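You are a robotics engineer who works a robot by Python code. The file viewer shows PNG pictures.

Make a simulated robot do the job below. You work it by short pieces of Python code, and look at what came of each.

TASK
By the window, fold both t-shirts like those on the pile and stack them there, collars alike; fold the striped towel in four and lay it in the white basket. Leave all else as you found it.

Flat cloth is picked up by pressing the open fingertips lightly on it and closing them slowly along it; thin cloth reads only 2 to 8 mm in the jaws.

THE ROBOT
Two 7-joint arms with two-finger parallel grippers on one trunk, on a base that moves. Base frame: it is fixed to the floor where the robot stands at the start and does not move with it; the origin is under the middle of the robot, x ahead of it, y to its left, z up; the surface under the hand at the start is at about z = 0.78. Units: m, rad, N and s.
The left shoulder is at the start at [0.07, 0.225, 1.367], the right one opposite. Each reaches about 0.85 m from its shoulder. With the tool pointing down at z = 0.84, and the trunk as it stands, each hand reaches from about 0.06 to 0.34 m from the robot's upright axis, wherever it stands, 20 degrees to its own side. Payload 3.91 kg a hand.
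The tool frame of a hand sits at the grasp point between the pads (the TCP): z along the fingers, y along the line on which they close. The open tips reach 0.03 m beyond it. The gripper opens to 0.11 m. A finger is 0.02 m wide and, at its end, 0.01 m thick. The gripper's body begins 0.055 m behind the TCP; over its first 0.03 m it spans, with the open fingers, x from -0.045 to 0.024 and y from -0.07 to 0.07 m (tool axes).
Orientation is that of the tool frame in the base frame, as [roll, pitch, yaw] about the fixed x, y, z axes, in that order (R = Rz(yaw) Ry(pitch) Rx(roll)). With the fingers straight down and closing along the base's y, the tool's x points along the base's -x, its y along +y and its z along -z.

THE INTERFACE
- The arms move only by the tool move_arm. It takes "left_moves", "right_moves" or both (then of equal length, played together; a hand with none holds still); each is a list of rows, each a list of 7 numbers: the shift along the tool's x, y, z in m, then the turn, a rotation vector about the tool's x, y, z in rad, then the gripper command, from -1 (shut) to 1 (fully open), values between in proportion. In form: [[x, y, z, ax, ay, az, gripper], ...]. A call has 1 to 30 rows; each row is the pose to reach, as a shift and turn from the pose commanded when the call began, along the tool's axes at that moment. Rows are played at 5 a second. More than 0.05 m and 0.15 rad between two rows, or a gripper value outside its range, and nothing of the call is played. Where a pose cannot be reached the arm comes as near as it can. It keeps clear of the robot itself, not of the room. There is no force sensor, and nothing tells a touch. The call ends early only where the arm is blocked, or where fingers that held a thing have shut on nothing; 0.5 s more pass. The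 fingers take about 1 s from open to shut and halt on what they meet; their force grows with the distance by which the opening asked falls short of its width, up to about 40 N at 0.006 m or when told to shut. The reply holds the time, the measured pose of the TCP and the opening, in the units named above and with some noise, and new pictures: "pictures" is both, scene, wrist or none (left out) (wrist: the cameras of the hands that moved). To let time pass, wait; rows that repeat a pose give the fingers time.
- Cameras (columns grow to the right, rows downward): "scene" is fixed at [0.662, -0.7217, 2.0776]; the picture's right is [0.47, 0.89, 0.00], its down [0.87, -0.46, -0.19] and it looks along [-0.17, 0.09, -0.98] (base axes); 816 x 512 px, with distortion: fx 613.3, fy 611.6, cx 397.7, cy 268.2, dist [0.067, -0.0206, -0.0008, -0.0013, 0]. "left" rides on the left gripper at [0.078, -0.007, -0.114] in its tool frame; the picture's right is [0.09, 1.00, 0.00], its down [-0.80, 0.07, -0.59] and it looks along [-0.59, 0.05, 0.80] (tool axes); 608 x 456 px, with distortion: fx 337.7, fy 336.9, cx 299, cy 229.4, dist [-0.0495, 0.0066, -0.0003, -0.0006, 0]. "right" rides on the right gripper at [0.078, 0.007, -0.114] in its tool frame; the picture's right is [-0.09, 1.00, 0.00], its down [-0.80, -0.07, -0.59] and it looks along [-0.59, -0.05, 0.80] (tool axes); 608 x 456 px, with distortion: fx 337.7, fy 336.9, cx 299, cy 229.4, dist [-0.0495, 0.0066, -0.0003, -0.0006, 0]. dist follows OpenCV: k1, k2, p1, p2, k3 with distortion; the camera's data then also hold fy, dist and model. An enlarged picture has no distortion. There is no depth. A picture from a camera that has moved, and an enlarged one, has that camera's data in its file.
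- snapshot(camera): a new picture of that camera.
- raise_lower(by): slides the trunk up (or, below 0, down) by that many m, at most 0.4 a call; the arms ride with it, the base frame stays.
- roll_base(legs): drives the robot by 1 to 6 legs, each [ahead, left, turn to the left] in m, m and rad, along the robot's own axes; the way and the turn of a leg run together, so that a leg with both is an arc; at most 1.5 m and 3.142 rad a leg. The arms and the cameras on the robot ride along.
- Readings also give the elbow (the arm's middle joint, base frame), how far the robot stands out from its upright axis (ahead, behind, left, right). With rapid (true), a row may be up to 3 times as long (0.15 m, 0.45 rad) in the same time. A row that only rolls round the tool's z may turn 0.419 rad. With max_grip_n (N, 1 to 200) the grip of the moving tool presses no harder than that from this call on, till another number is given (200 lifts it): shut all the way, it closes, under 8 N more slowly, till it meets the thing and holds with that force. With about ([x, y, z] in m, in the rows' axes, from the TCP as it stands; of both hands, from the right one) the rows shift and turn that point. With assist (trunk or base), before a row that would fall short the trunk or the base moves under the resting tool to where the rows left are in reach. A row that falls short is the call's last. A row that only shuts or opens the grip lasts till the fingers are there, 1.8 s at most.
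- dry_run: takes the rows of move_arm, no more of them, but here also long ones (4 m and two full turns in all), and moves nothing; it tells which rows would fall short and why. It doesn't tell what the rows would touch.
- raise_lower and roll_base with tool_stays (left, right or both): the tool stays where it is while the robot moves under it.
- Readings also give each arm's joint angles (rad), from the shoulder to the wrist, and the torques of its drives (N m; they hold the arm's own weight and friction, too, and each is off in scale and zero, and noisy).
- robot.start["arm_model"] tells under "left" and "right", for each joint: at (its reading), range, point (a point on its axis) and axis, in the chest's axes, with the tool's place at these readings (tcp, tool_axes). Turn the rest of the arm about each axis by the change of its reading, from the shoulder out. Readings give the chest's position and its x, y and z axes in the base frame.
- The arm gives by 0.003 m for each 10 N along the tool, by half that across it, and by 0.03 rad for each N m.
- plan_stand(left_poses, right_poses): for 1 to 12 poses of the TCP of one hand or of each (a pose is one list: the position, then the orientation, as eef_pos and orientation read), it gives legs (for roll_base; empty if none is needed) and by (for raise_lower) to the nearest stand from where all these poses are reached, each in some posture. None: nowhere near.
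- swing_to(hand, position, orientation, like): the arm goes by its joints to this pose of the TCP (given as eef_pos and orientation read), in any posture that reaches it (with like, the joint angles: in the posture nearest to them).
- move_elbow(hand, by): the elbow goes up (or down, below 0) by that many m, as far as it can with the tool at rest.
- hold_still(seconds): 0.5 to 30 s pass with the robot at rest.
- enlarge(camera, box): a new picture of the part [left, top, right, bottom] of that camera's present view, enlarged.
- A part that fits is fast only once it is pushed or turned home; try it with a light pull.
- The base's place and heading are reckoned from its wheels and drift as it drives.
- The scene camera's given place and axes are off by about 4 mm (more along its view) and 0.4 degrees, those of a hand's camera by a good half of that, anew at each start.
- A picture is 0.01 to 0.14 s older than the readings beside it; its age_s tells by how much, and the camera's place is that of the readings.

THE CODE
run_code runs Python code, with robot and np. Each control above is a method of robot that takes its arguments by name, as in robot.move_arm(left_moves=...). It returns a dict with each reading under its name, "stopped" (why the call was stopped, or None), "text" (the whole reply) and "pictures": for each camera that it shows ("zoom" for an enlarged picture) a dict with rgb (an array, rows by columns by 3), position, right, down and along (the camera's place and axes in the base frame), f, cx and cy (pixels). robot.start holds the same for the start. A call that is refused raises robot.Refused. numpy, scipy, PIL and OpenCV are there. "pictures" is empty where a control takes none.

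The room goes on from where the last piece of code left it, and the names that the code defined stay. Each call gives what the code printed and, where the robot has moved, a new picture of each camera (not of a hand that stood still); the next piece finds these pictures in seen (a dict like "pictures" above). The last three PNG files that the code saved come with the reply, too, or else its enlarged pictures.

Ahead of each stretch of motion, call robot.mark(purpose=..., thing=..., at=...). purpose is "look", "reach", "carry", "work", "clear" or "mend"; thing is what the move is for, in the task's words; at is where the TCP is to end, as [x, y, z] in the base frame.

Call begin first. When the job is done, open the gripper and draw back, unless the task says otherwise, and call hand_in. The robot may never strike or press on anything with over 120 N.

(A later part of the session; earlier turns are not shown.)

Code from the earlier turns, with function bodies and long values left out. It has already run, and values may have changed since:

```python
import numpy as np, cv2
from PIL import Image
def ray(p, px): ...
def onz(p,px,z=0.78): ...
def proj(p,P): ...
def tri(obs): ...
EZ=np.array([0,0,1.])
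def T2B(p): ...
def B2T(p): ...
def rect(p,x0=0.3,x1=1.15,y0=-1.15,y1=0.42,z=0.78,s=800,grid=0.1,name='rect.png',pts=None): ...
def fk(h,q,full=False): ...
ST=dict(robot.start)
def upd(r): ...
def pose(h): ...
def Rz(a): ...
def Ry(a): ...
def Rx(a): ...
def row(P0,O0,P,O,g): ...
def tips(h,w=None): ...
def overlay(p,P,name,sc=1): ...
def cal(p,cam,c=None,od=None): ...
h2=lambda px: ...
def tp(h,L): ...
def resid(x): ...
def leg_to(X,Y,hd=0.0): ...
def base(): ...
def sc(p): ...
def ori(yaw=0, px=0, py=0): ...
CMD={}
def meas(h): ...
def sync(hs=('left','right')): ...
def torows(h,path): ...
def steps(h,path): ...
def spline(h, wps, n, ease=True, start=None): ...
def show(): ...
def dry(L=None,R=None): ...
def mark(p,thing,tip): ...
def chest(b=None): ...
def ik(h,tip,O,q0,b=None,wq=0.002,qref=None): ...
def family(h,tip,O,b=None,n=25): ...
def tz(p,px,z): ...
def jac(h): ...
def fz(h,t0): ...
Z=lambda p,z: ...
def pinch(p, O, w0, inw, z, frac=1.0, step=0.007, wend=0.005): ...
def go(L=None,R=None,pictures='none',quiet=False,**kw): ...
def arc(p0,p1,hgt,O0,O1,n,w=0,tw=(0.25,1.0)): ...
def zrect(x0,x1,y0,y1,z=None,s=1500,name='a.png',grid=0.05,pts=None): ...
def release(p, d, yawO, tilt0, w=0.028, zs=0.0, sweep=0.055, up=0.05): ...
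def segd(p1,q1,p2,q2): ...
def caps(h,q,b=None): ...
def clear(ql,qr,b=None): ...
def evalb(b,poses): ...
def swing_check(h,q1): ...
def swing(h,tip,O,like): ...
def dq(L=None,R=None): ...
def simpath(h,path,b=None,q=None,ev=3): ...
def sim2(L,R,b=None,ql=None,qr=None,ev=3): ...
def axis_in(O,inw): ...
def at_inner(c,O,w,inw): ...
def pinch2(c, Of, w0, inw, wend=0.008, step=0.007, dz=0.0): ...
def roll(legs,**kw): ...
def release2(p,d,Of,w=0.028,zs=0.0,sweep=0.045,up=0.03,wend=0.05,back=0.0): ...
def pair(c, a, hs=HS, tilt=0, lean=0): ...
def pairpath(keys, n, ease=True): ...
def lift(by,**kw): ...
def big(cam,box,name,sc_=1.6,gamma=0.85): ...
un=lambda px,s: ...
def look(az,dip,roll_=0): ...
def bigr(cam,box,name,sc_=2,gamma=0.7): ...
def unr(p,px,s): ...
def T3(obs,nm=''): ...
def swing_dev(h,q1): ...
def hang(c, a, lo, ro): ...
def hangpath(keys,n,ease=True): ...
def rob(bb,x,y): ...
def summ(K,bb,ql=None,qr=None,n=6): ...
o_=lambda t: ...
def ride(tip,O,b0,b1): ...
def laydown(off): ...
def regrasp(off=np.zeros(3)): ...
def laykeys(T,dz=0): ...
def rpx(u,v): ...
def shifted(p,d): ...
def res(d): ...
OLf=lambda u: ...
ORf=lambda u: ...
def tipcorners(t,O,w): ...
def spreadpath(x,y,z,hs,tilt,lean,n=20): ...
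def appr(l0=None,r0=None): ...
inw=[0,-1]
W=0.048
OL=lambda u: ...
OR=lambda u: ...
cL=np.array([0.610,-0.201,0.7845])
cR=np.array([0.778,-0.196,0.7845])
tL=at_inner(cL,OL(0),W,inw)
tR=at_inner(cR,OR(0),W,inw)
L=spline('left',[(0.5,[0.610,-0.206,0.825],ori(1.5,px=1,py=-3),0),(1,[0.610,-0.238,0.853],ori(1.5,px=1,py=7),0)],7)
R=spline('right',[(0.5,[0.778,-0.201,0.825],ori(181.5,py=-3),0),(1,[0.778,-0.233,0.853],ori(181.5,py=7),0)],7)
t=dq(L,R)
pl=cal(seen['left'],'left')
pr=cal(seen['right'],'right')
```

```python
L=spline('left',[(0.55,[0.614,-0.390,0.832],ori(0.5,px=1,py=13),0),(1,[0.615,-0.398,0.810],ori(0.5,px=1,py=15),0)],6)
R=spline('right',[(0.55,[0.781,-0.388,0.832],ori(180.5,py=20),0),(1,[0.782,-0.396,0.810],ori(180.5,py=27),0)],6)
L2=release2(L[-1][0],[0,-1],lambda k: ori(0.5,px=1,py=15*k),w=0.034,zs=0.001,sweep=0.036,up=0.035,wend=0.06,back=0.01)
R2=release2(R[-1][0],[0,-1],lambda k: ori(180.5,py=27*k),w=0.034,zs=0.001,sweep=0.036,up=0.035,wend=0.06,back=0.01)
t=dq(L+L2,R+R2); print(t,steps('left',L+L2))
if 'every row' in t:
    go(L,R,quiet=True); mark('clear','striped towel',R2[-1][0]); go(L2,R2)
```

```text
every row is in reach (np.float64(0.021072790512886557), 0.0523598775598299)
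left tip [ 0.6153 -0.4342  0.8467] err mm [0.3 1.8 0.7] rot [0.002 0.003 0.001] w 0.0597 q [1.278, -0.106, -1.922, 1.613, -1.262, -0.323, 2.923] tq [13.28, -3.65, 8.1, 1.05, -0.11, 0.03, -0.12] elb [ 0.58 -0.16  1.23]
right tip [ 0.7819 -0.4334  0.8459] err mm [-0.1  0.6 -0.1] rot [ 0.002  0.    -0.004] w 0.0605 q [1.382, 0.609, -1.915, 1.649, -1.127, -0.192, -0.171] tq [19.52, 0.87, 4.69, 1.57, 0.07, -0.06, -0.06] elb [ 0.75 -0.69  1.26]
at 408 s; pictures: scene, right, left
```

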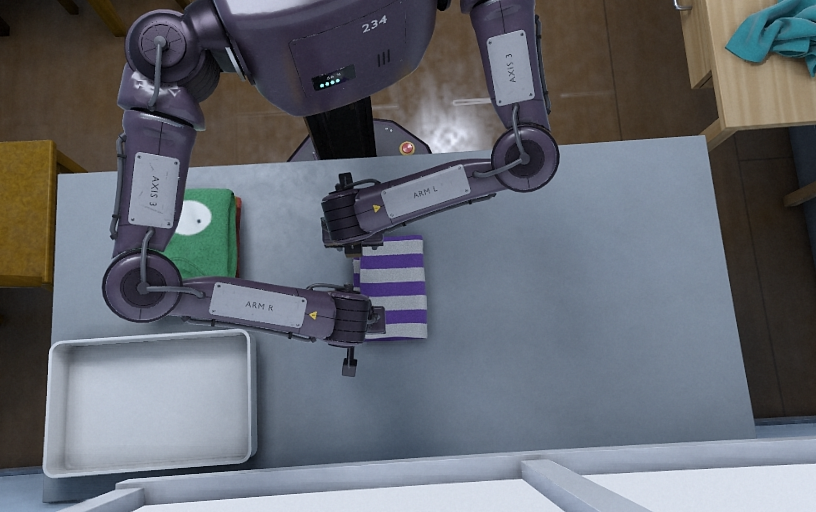

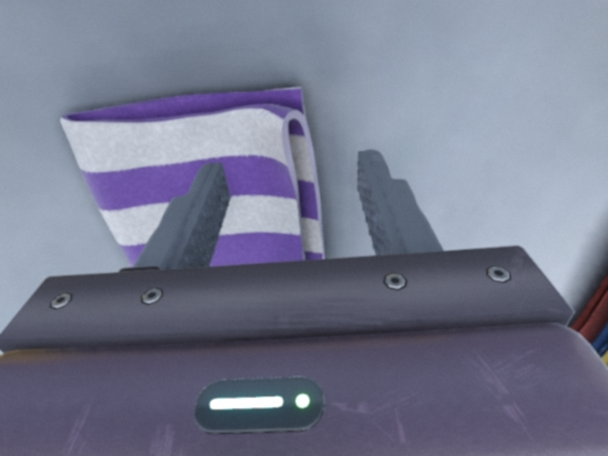

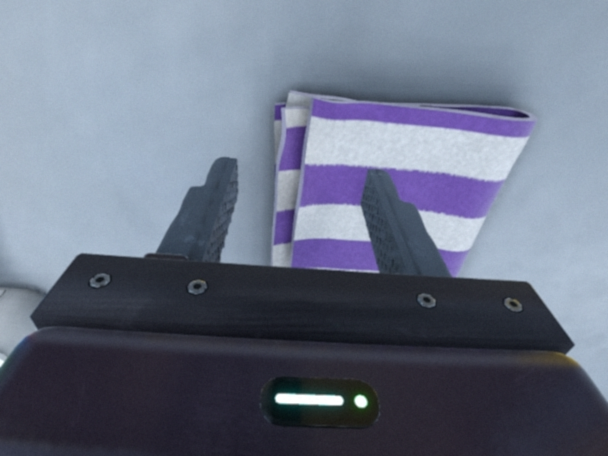

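```python
pl=cal(seen['left'],'left'); pr=cal(seen['right'],'right')
for n_,px,z in [('L1 corner',(274,103),0.783),('L2 corner',(289,92),0.788),('L3 corner',(282,108),0.793),('L4 corner',(312,99),0.797),('L1 edge',(275,170),0.783),('L3 edge',(279,168),0.792),('L4 edge',(303,165),0.796),('fold',(536,117),0.795)]: print('L',n_,tz(pl,px,z).round(4))
for n_,px,z in [('L1 corner',(302,88),0.787),('top loop',(297,112),0.80),('L1 edge',(316,180),0.783),('L3 edge',(312,150),0.792),('L4 edge',(290,160),0.80),('fold',(61,119),0.795)]: print('R',n_,tz(pr,px,z).round(4))
big('left',[240,75,420,210],'a.png',1.2); big('right',[190,70,370,205],'b.png',1.2)
p=zrect(0.72,1.08,-1.12,-0.60,s=1700,z=0.835,grid=0.05,name='c.png')
```

```text
L L1 corner [[ 0.5995 -0.4517  0.783 ]]
L L2 corner [[ 0.5908 -0.4433  0.788 ]]
L L3 corner [[ 0.5987 -0.4466  0.793 ]]
L L4 corner [[ 0.5908 -0.4305  0.797 ]]
L L1 edge [[ 0.6439 -0.4484  0.783 ]]
L L3 edge [[ 0.6375 -0.4457  0.792 ]]
L L4 edge [[ 0.6318 -0.4309  0.796 ]]
L fold [[ 0.5866 -0.2983  0.795 ]]
R L1 corner [[ 0.8049 -0.4416  0.787 ]]
R top loop [[ 0.7956 -0.4379  0.8   ]]
R L1 edge [[ 0.7431 -0.4463  0.783 ]]
R L3 edge [[ 0.769  -0.4448  0.792 ]]
R L4 edge [[ 0.7672 -0.4312  0.8   ]]
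R fold [[ 0.8032 -0.3009  0.795 ]]
at 408 s; pictures: a.png, b.png, c.png
```

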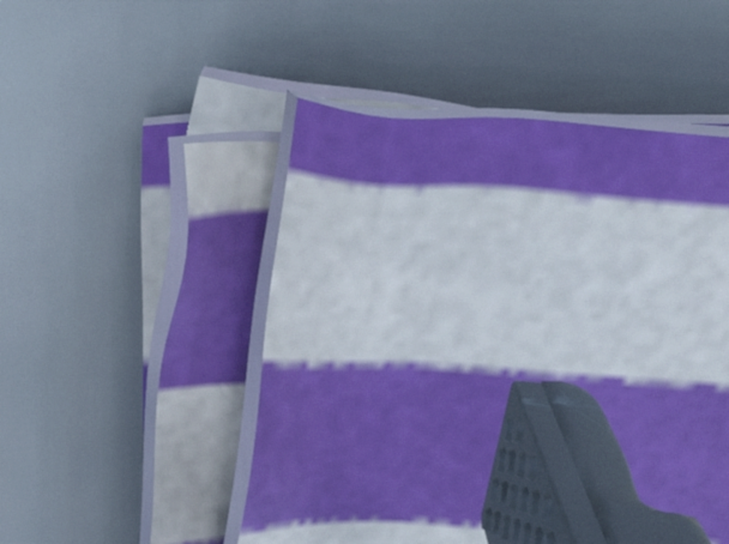

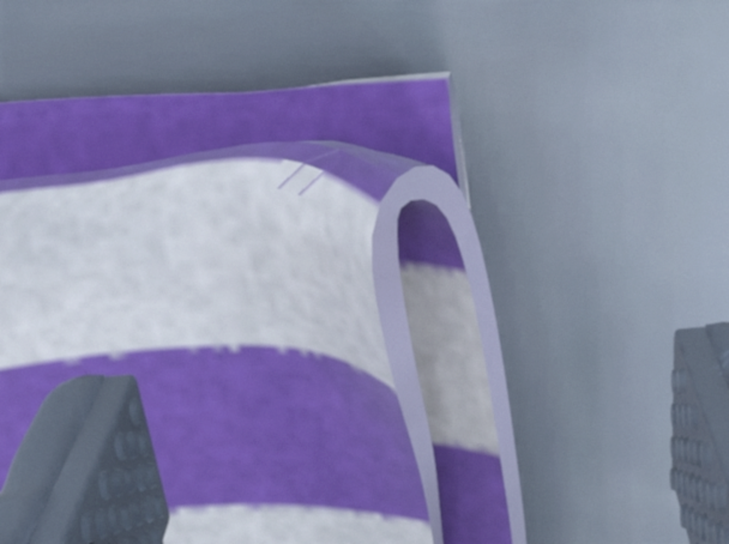

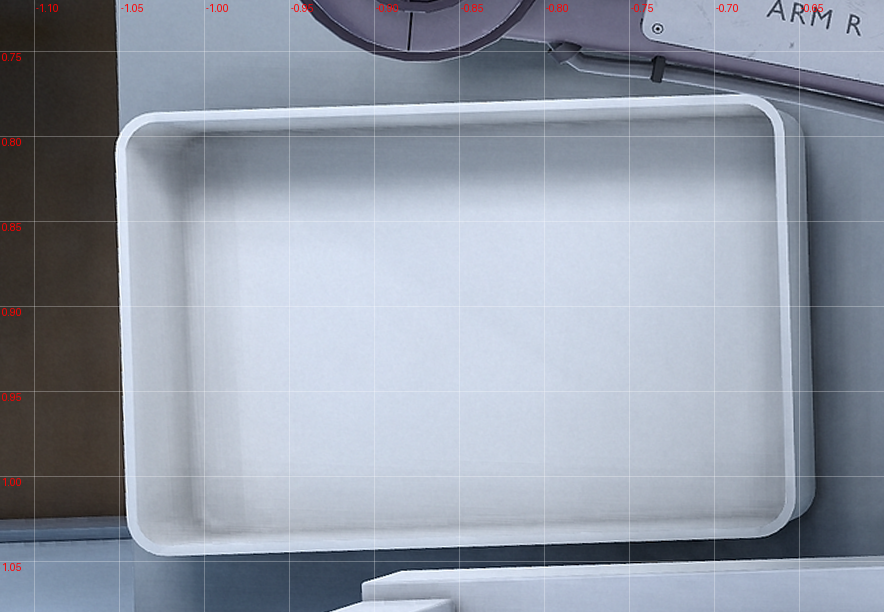

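```python
inw=[0,1]; W=0.066
OL=lambda u: ori(0.5,px=1,py=11.5+3.5*u); OR=lambda u: ori(180.5,px=0,py=11.5+4.5*u)
cL=np.array([0.618,-0.3885,0.7930]); cR=np.array([0.778,-0.3845,0.7930])
tL=at_inner(cL,OL(0),W,inw); tR=at_inner(cR,OR(0),W,inw)
L=spline('left',[(0.6,tL+[0,0,0.02],OL(0),W),(1,tL,OL(0),W)],7)+pinch2(cL,OL,W,inw,wend=0.018,dz=-0.001)
R=spline('right',[(0.6,tR+[0,0,0.02],OR(0),W),(1,tR,OR(0),W)],7)+pinch2(cR,OR,W,inw,wend=0.018,dz=-0.001)
t=dq(L,R); print(t,tL,tR,L[-1][0],R[-1][0])
for a in L[7:]: 
    O=a[1]; print(a[0].round(4),round(a[2],3))
ql,qr=sim2(L,R,ev=8)
b=base(); c0=(L[-1][0]+R[-1][0])/2; ce=rob(b,0.53,-0.07); HT=0.08
def liftkeys(c0): return [[0,c0[0],c0[1],c0[2],90.5,15,0,HT],[0.22,c0[0],c0[1]+0.04,0.86,89,7,0,HT],[0.45,c0[0]+0.02,c0[1]+0.06,0.925,74,4,2,HT],[1,ce[0],ce[1],0.985,b[2],14,2,HT]]
L2,R2=pairpath(liftkeys(c0),22); sim2(L2,R2,None,ql,qr,ev=3)
```

```text
every row is in reach [ 0.6184 -0.4208  0.7864] [ 0.7783 -0.4168  0.7864] [ 0.6181 -0.3972  0.7897] [ 0.7781 -0.3932  0.7895]
[ 0.6184 -0.4208  0.7864] 0.059
[ 0.6184 -0.4174  0.7867] 0.052
[ 0.6183 -0.4139  0.7871] 0.045
[ 0.6183 -0.4104  0.7875] 0.038
[ 0.6182 -0.407   0.788 ] 0.031
[ 0.6182 -0.4035  0.7885] 0.024
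[ 0.6182 -0.4001  0.7891] 0
[ 0.6181 -0.3972  0.7897] 0
[ 0.6181 -0.3972  0.7897] 0
[ 1.26 -0.14 -1.94  1.56 -1.27 -0.32  2.92] e0.000 [ 1.36  0.62 -1.92  1.63 -1.07 -0.19 -0.21] e0.000 clr 0.062
[ 1.17 -0.3  -2.08  1.29 -1.31 -0.34  2.9 ] e0.000 [ 1.23  0.67 -1.95  1.57 -0.77 -0.19 -0.37] e0.000 clr 0.055
[ 1.18 -0.29 -2.09  1.31 -1.35 -0.35  2.92] e0.000 [ 1.22  0.66 -1.93  1.57 -0.71 -0.18 -0.39] e0.000 clr 0.054
[ 1.21 -0.24 -2.06  1.37 -1.35 -0.33  2.91] e0.000 [ 1.24  0.63 -1.92  1.57 -0.79 -0.19 -0.34] e0.000 clr 0.051
[ 1.3  -0.07 -1.98  1.59 -1.35 -0.32  2.9 ] e0.000 [ 1.32  0.54 -1.89  1.57 -0.97 -0.18 -0.2 ] e0.000 clr 0.052
[ 1.39  0.08 -1.91  1.78 -1.36 -0.28  2.85] e0.000 [ 1.4   0.48 -1.84  1.58 -1.13 -0.14 -0.06] e0.000 clr 0.056
[ 1.51  0.23 -1.86  1.89 -1.34 -0.22  2.59] e0.000 [ 1.46  0.49 -1.77  1.58 -1.25 -0.07  0.16] e0.000 clr 0.073
[ 1.59  0.28 -1.85  1.87 -1.33 -0.14  2.27] e0.000 [ 1.49  0.55 -1.71  1.61 -1.3  -0.07  0.36] e0.000 clr 0.066
[ 1.66  0.28 -1.86  1.77 -1.31 -0.09  1.92] e0.000 [ 1.51  0.62 -1.67  1.65 -1.32 -0.1   0.58] e0.000 clr 0.057
[ 1.71  0.26 -1.9   1.65 -1.24 -0.07  1.59] e0.000 [ 1.51  0.67 -1.64  1.69 -1.31 -0.17  0.8 ] e0.000 clr 0.052
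[ 1.73  0.23 -1.95  1.55 -1.14 -0.06  1.32] e0.000 [ 1.5   0.7  -1.63  1.72 -1.31 -0.26  0.99] e0.000 clr 0.049
at 408 s; pictures: scene
```

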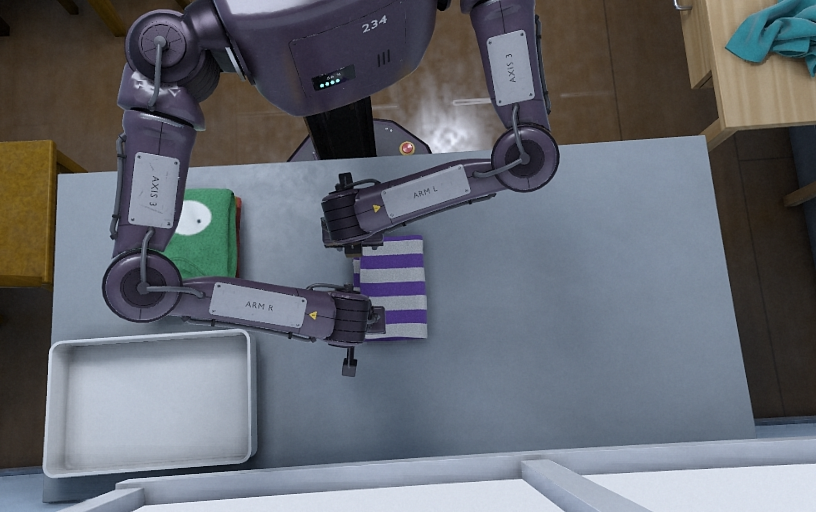

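```python
mark('reach','striped towel',R[-1][0]); go(L,R)
big('left',[230,90,410,225],'a.png',1.2); big('right',[200,80,380,215],'b.png',1.2)
```

```text
left tip [ 0.6189 -0.3954  0.7919] err mm [0.7 1.8 2.3] rot [0.002 0.001 0.004] w 0.013 q [1.201, -0.288, -2.091, 1.333, -1.354, -0.337, 2.937] tq [10.4, -4.37, 5.88, 1.27, -0.06, 0.24, -0.17] elb [ 0.57 -0.22  1.21]
right tip [ 0.7771 -0.3938  0.7905] err mm [-0.9 -0.6  0.9] rot [0.    0.002 0.003] w 0.0138 q [1.222, 0.672, -1.929, 1.588, -0.724, -0.187, -0.382] tq [17.59, 0.46, 4.45, 1.52, 0.73, -0.02, -0.11] elb [ 0.74 -0.71  1.23]
at 413 s; pictures: scene, right, left, a.png, b.png
```

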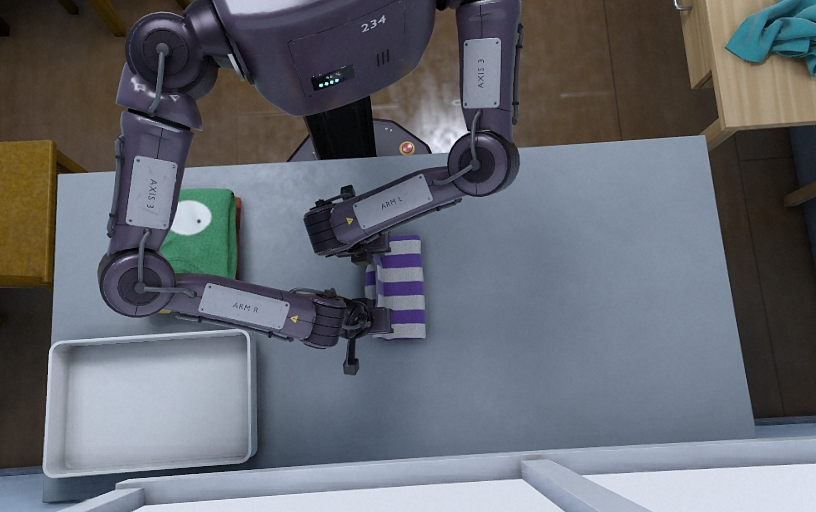

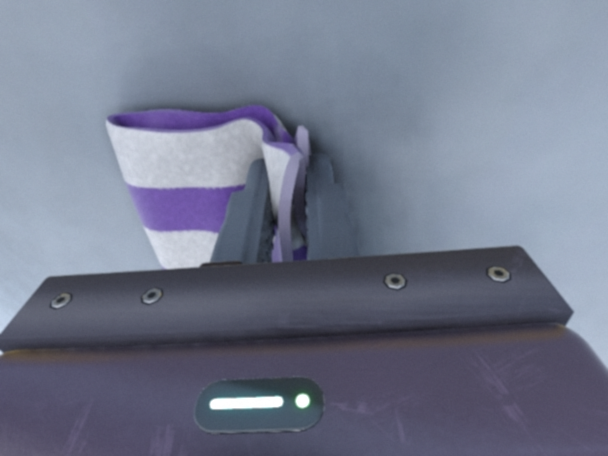

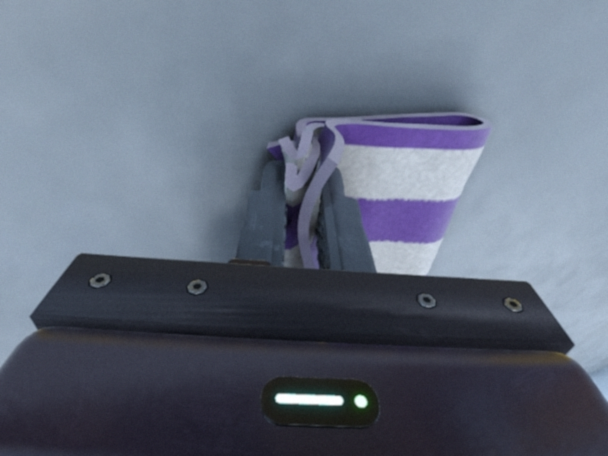

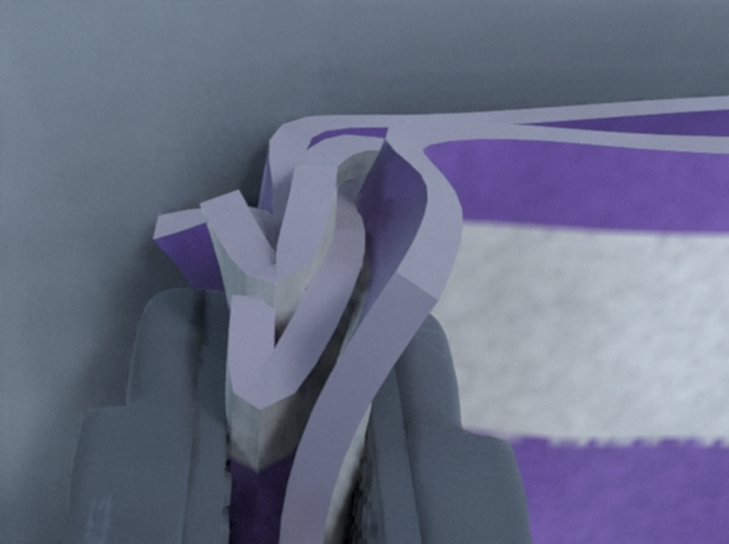

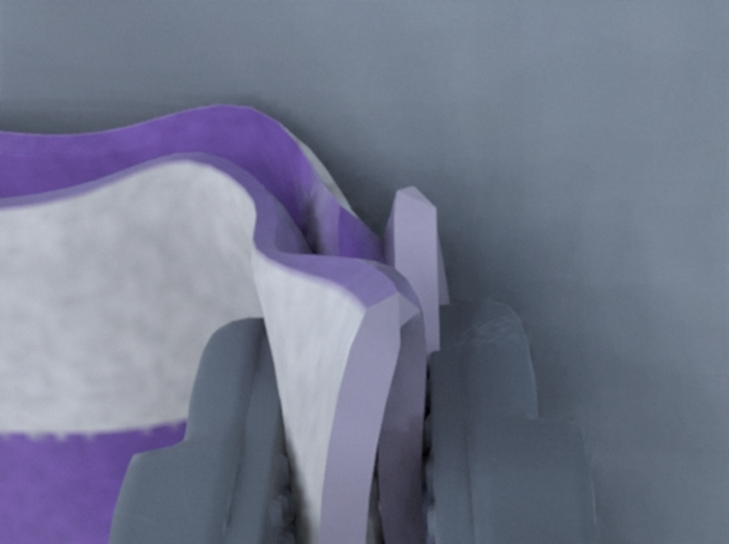

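```python
c0=(CMD['left'][0]+CMD['right'][0])/2
L2,R2=pairpath(liftkeys(c0),22); t=dq(L2,R2); print(t,steps('left',L2),steps('right',R2))
if 'every row' in t:
    mark('carry','striped towel',[0.90,-0.853,0.815]); go(L2,R2)
```

```text
every row is in reach (np.float64(0.020189920599009877), 0.08585148749189024) (np.float64(0.01717135886181793), 0.08585148749189012)
left tip [ 0.806  -0.2478  0.9858] err mm [1.  1.2 0.8] rot [-0.002  0.001  0.001] w 0.0127 q [1.778, 0.216, -2.002, 1.569, -1.094, -0.031, 1.349] tq [18.95, 0.66, 7.55, -2.16, -0.45, -0.34, -0.41] elb [ 0.55 -0.07  1.38]
right tip [ 0.8639 -0.3968  0.9847] err mm [ 0.3  1.  -0.3] rot [-0.004  0.     0.002] w 0.0125 q [1.532, 0.691, -1.677, 1.73, -1.29, -0.246, 1.009] tq [21.76, 0.83, 5.41, -0.38, -0.13, -0.4, 0.13] elb [ 0.75 -0.71  1.31]
at 418 s; pictures: scene, right, left
```

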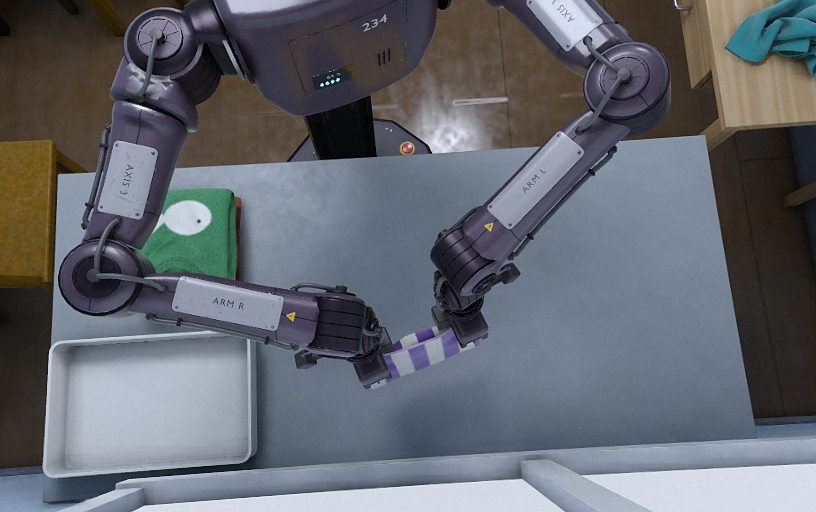

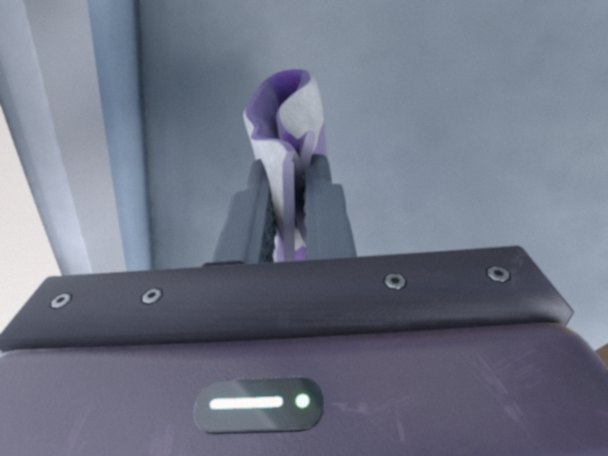

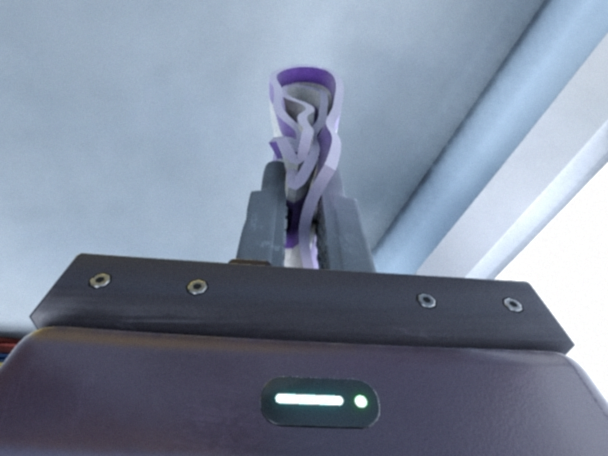

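```python
r=roll([leg_to(0.318,-0.725,-5)])
```

```text
stopped None base [ 0.3172 -0.7284 -4.3335  1.3229]
left tip [ 0.8517 -0.758   0.9859] err mm [0. 0. 0.] rot [0. 0. 0.] w 0.0125 q [1.778, 0.218, -2.002, 1.573, -1.094, -0.033, 1.353] tq [18.77, 1.09, 7.15, -2.2, -0.28, -0.36, -0.44] elb [ 0.7  -0.48  1.38]
right tip [ 0.8385 -0.9172  0.9855] err mm [0. 0. 0.] rot [0. 0. 0.] w 0.0123 q [1.532, 0.695, -1.676, 1.733, -1.288, -0.244, 1.007] tq [20.72, 0.61, 5.4, -0.77, -0.06, -0.36, 0.22] elb [ 0.6  -1.15  1.31]
at 421 s; pictures: scene, right, left
```

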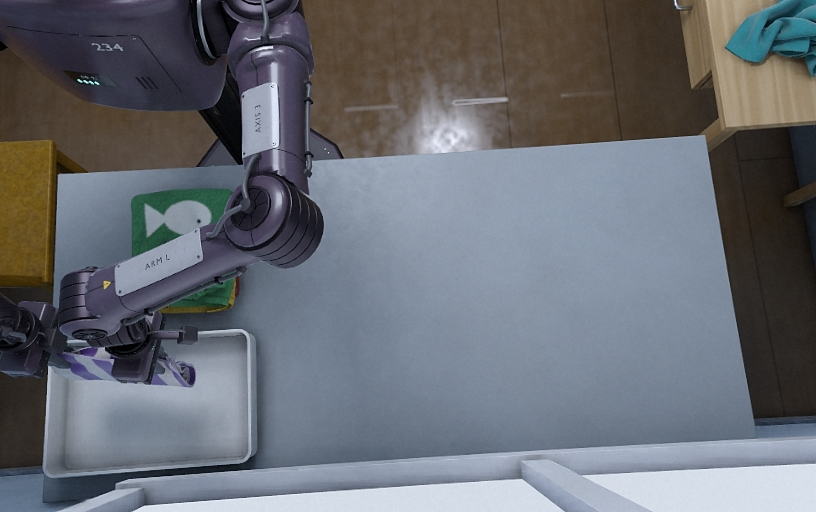

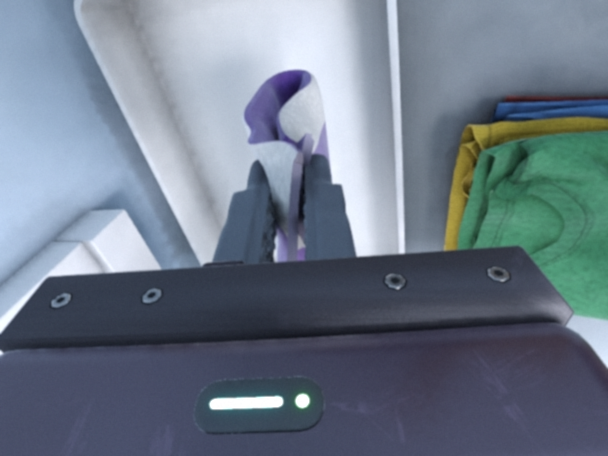

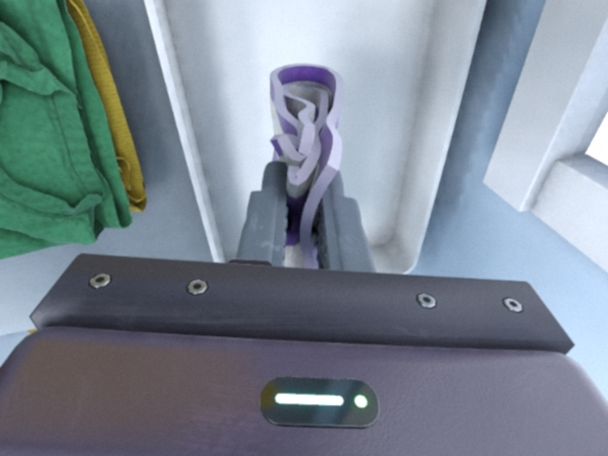

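```python
pl=cal(seen['left'],'left'); pr=cal(seen['right'],'right')
for px in [(150,0),(215,258),(485,0),(415,266)]: print('L rim',px,tz(pl,px,0.835).round(3))
for px in [(391,0),(402,250),(76,10),(195,262)]: print('R rim',px,tz(pr,px,0.835).round(3))
for z in (0.875,0.885,0.895): print(z,'fold',tz(pl,(305,66),z).round(3),tz(pr,(293,70),z).round(3))
c0=(CMD['left'][0]+CMD['right'][0])/2; YB=-0.845; A_=1.5
def bk(): return [[0,c0[0],c0[1],c0[2],-4.6,14,2,HT],[0.33,0.945,YB,0.945,A_,20,1,HT],[0.52,0.962,YB,0.888,A_,23,1,HT],[0.75,0.930,YB,0.848,A_,28,0,HT],[1,0.893,YB,0.817,A_,32,0,HT]]
L,R=pairpath(bk(),20); print(dq(L,R),steps('left',L)); sim2(L,R,ev=4)
```

```text
L rim (150, 0) [[ 0.784 -0.697  0.835]]
L rim (215, 258) [[ 0.794 -0.941  0.835]]
L rim (485, 0) [[ 1.046 -0.697  0.835]]
L rim (415, 266) [[ 1.063 -1.017  0.835]]
R rim (391, 0) [[ 0.795 -0.968  0.835]]
R rim (402, 250) [[ 0.784 -0.737  0.835]]
R rim (76, 10) [[ 1.056 -1.002  0.835]]
R rim (195, 262) [[ 1.055 -0.702  0.835]]
0.875 fold [[ 0.882 -0.734  0.875]] [[ 0.861 -0.938  0.875]]
0.885 fold [[ 0.879 -0.731  0.885]] [[ 0.858 -0.941  0.885]]
0.895 fold [[ 0.876 -0.729  0.895]] [[ 0.855 -0.943  0.895]]
every row is in reach (np.float64(0.021441425117831536), 0.02478376923795316)
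[ 1.76  0.19 -2.02  1.49 -1.09 -0.02  1.33] e0.000 [ 1.53  0.67 -1.68  1.65 -1.26 -0.23  0.94] e0.000 clr 0.049
[ 1.7   0.08 -2.07  1.24 -1.04 -0.02  1.28] e0.000 [ 1.51  0.55 -1.73  1.38 -1.12 -0.2   0.71] e0.000 clr 0.047
[ 1.57 -0.01 -2.15  1.02 -0.92 -0.06  1.22] e0.000 [ 1.42  0.46 -1.8   1.18 -0.93 -0.21  0.58] e0.000 clr 0.048
[ 1.47 -0.03 -2.21  1.05 -0.83 -0.23  1.28] e0.000 [ 1.32  0.5  -1.86  1.25 -0.73 -0.35  0.57] e0.000 clr 0.042
[ 1.43 -0.03 -2.25  1.15 -0.79 -0.4   1.36] e0.000 [ 1.26  0.57 -1.92  1.38 -0.57 -0.48  0.56] e0.000 clr 0.040
[ 1.4  -0.03 -2.27  1.2  -0.77 -0.47  1.4 ] e0.000 [ 1.24  0.6  -1.96  1.43 -0.48 -0.53  0.55] e0.000 clr 0.041
at 421 s; pictures: scene
```

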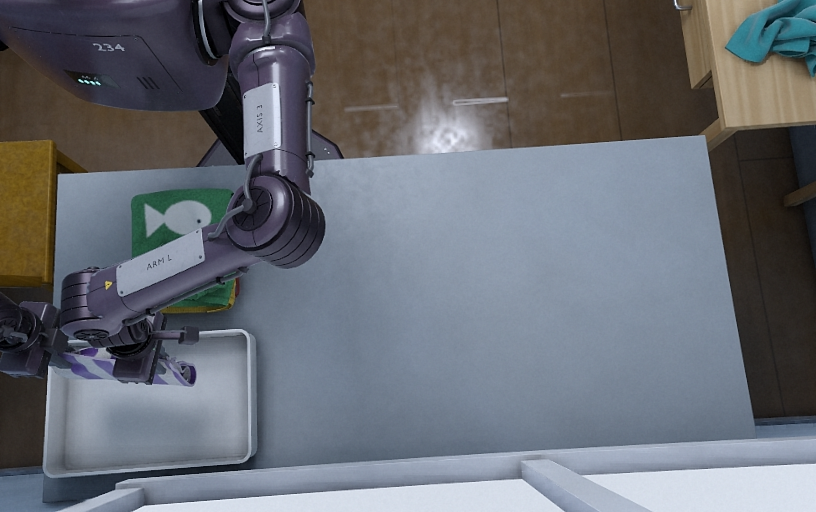

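```python
A_=2.2
def bk(): return [[0,c0[0],c0[1],c0[2],-4.6,14,2,HT],[0.33,0.945,YB,0.945,A_,20,1,HT],[0.52,0.963,YB,0.888,A_,23,1,HT],[0.75,0.934,YB,0.848,A_,27,0,HT],[1,0.898,YB,0.817,A_,30,0,HT]]
L,R=pairpath(bk(),20); t=dq(L,R); print(t)
if 'every row' in t: go(L,R)
```

```text
every row is in reach
left tip [ 0.8953 -0.7645  0.8171] err mm [0.3 0.5 0.1] rot [-0.003 -0.    -0.003] w 0.0125 q [1.372, 0.017, -2.178, 1.187, -0.805, -0.485, 1.326] tq [18.94, -1.85, 5.9, -1.81, 0.01, -0.8, -0.15] elb [ 0.69 -0.54  1.25]
right tip [ 0.9018 -0.9242  0.818 ] err mm [0.8 0.8 1. ] rot [-0.     0.002  0.001] w 0.012 q [1.22, 0.599, -1.892, 1.412, -0.552, -0.511, 0.522] tq [21.96, 1.49, 5.05, 1.06, 0.69, -0.52, -0.02] elb [ 0.6  -1.13  1.23]
at 426 s; pictures: scene, right, left
```

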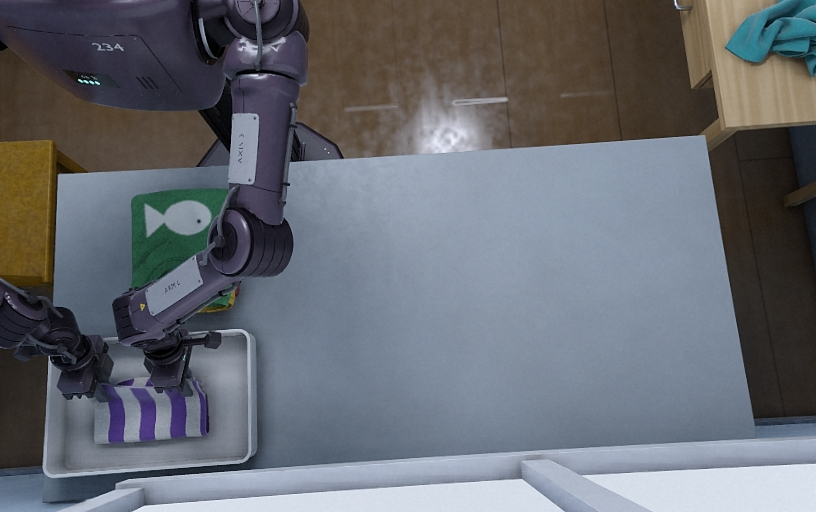

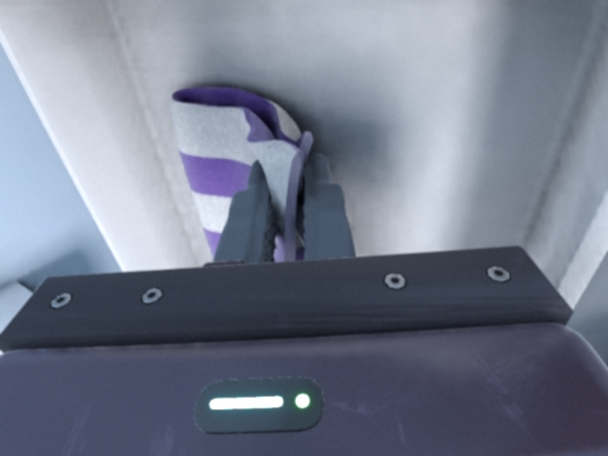

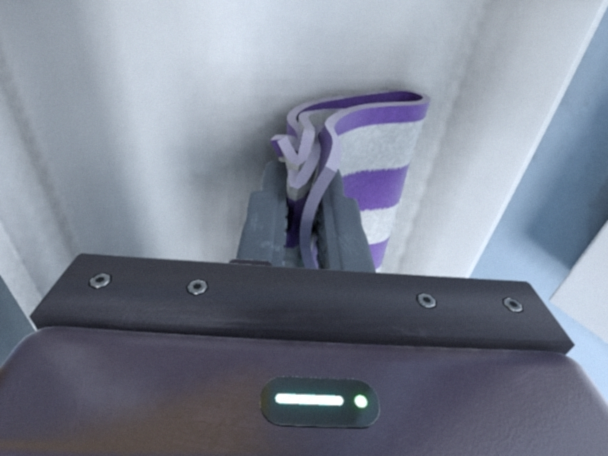

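```python
def relb(p,yaw):
    p=np.array(p); O=lambda t: ori(yaw,px=t); d=-Rz(A_)@np.array([1,0,0.])
    return [(p+d*0.002,O(28),0.03),(p+d*0.010+EZ*0.001,O(24),0.045),(p+d*0.018+EZ*0.002,O(19),0.056),(p+d*0.024+EZ*0.002,O(14),0.056),(p+d*0.031+EZ*0.002,O(10),0.056),(p+d*0.040+EZ*0.003,O(7),0.052),
            (p+d*0.046+EZ*0.012,O(6),0.05),(p+d*0.046+EZ*0.035,O(6),0.05),(p+d*0.042+EZ*0.065,O(7),0.055),(p+d*0.038+EZ*0.095,O(8),0.06),(p+d*0.036+EZ*0.115,O(8),0.06)]
L=relb(CMD['left'][0],-90+A_); R=relb(CMD['right'][0],90+A_)
t=dq(L,R); print(t,steps('left',L))
if 'every row' in t:
    mark('clear','striped towel',L[-1][0]); go(L,R)
```

```text
every row is in reach (np.float64(0.03014231355386886), 0.08726646259971652)
left tip [ 0.8594 -0.7662  0.933 ] err mm [0.4 0.2 1. ] rot [-0.002 -0.004 -0.   ] w 0.0597 q [1.604, 0.106, -1.958, 1.299, -1.164, -0.007, 1.326] tq [18.91, -0.81, 7.46, -2.18, 0.13, -0.15, -0.16] elb [ 0.71 -0.52  1.32]
right tip [ 0.8649 -0.9248  0.9329] err mm [-0.2  1.5  0.9] rot [ 0.002 -0.002  0.001] w 0.0595 q [1.463, 0.565, -1.723, 1.44, -1.248, -0.168, 0.745] tq [22.38, 0.1, 5.45, 0.25, 0.11, -0.17, -0.01] elb [ 0.62 -1.12  1.29]
at 430 s; pictures: scene, right, left
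```

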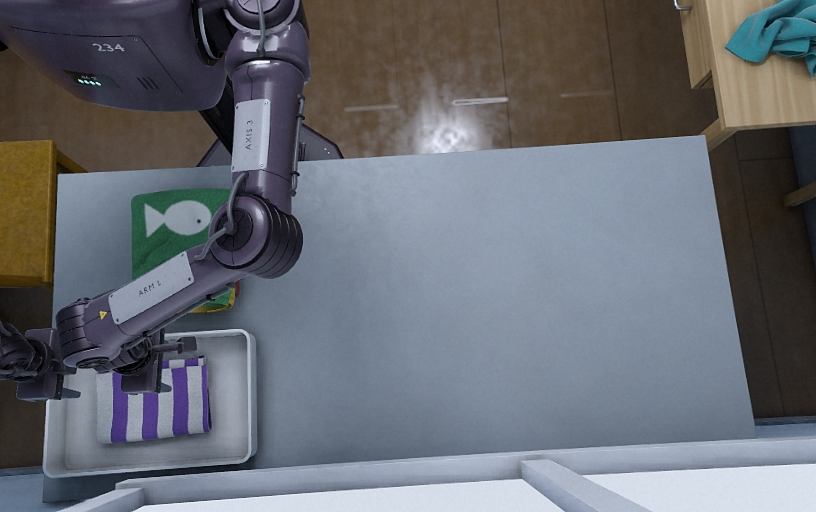

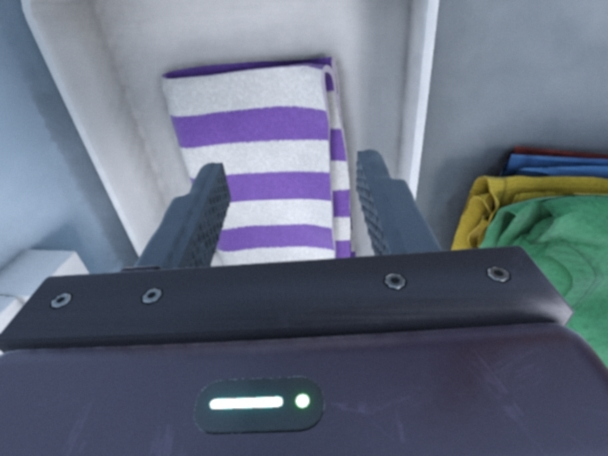

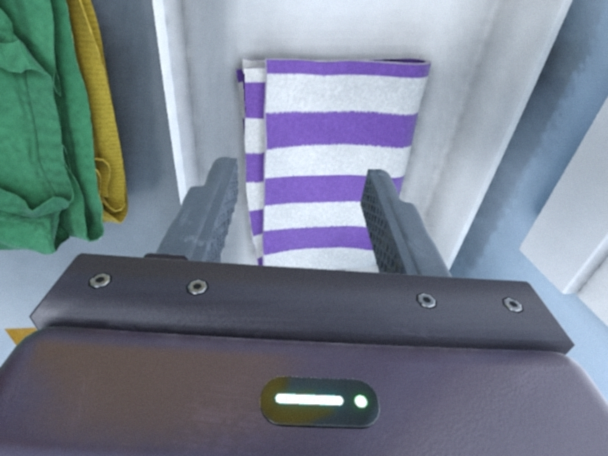

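```python
b=base()
pl_=rob(b,0.34,0.17); pr_=rob(b,0.34,-0.24)
L=spline('left',[(0.4,[0.80,-0.72,0.985],ori(-90,px=8),0.08),(1,[pl_[0],pl_[1],1.0],ori(-90+b[2],px=5,py=-3),0.11)],12)
R=spline('right',[(0.4,[0.79,-0.945,0.985],ori(90,px=8),0.08),(1,[pr_[0],pr_[1],1.0],ori(90+b[2],px=5,py=3),0.11)],12)
t=dq(L,R); print(t,steps('left',L)); sim2(L,R,ev=4)
if 'every row' in t:
    mark('clear','striped towel',L[-1][0]); go(L,R)
```

```text
every row is in reach (np.float64(0.030109589845470047), 0.017782703692529867)
[ 1.62  0.12 -1.95  1.32 -1.18  0.    1.33] e0.000 [ 1.47  0.58 -1.72  1.46 -1.26 -0.16  0.76] e0.000 clr 0.044
[ 1.72  0.32 -1.9   1.69 -1.25 -0.03  1.44] e0.000 [ 1.53  0.79 -1.67  1.81 -1.37 -0.17  0.94] e0.000 clr 0.099
[ 1.77  0.67 -1.92  2.14 -1.26 -0.08  1.47] e0.000 [ 1.54  1.07 -1.66  2.17 -1.4  -0.15  1.06] e0.000 clr 0.221
[ 1.81  0.93 -1.96  2.37 -1.28 -0.12  1.4 ] e0.000 [ 1.53  1.27 -1.66  2.36 -1.4  -0.14  1.07] e0.000 clr 0.306
left tip [ 0.6687 -0.5843  1.0002] err mm [-0.3  0.2  0.2] rot [-0.004  0.001  0.003] w 0.1098 q [1.791, 0.949, -1.93, 2.389, -1.29, -0.127, 1.407] tq [10.87, -2.28, 6.42, -0.81, 0.14, -0.13, -0.16] elb [ 0.61 -0.29  1.36]
right tip [ 0.6377 -0.9923  1.0006] err mm [-0.4  1.   0.6] rot [-0.002  0.002  0.004] w 0.1075 q [1.763, 1.26, -1.899, 2.388, -1.34, -0.115, 1.098] tq [12.09, -0.95, 4.24, 0.07, 0.11, 0.05, -0.06] elb [ 0.46 -1.24  1.34]
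at 433 s; pictures: scene, right, left
```

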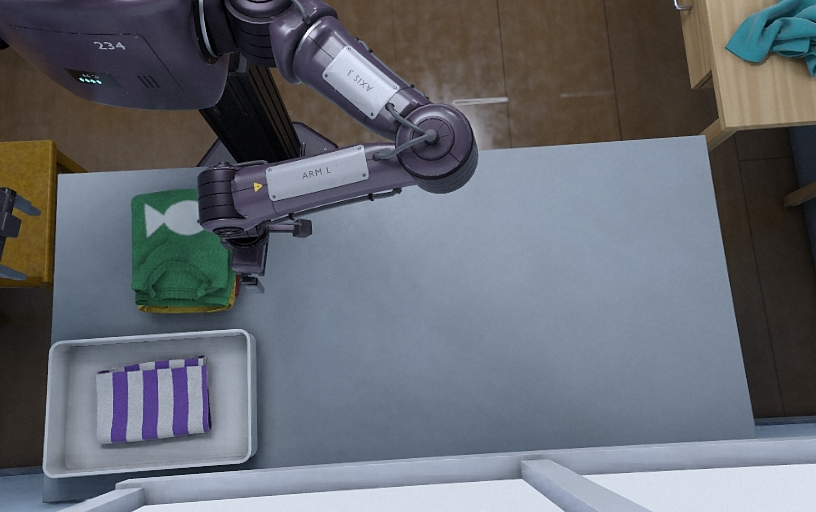

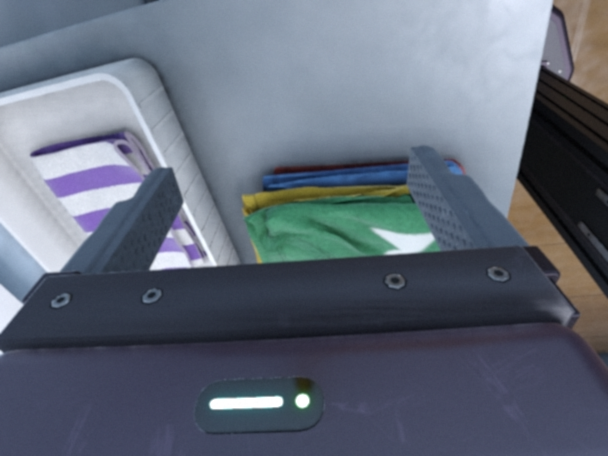

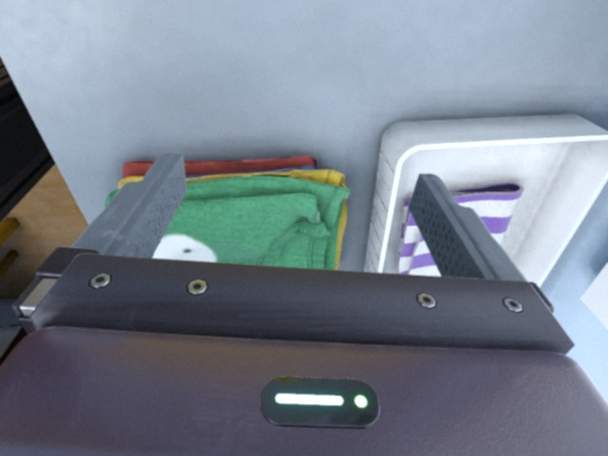

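```python
s0=robot.start['pictures']['scene']['rgb']; s1=robot.snapshot(camera='scene')['pictures']['scene']['rgb']
Image.fromarray(np.vstack([s0,s1])).resize((1224,1536),Image.LANCZOS).save('a.png')
big('scene',[30,170,290,490],'b.png',2.0)
ps=sc(seen['scene'])
g=[tz(ps,p_,0.865)[0] for p_ in [(132,196),(233,188),(235,302),(135,305)]]
print('green',np.round(g,3))
t_=[tz(ps,p_,0.795)[0] for p_ in [(97,370),(205,357),(211,432),(98,444)]]
print('towel',np.round(t_,3))
big('right',[225,130,480,270],'c.png',1.6)
```

```text
green [[ 0.498 -0.893  0.865]
 [ 0.487 -0.689  0.865]
 [ 0.725 -0.682  0.865]
 [ 0.724 -0.877  0.865]]
towel [[ 0.846 -0.976  0.795]
 [ 0.828 -0.759  0.795]
 [ 0.978 -0.742  0.795]
 [ 0.992 -0.964  0.795]]
at 433 s; pictures: a.png, b.png, c.png
```

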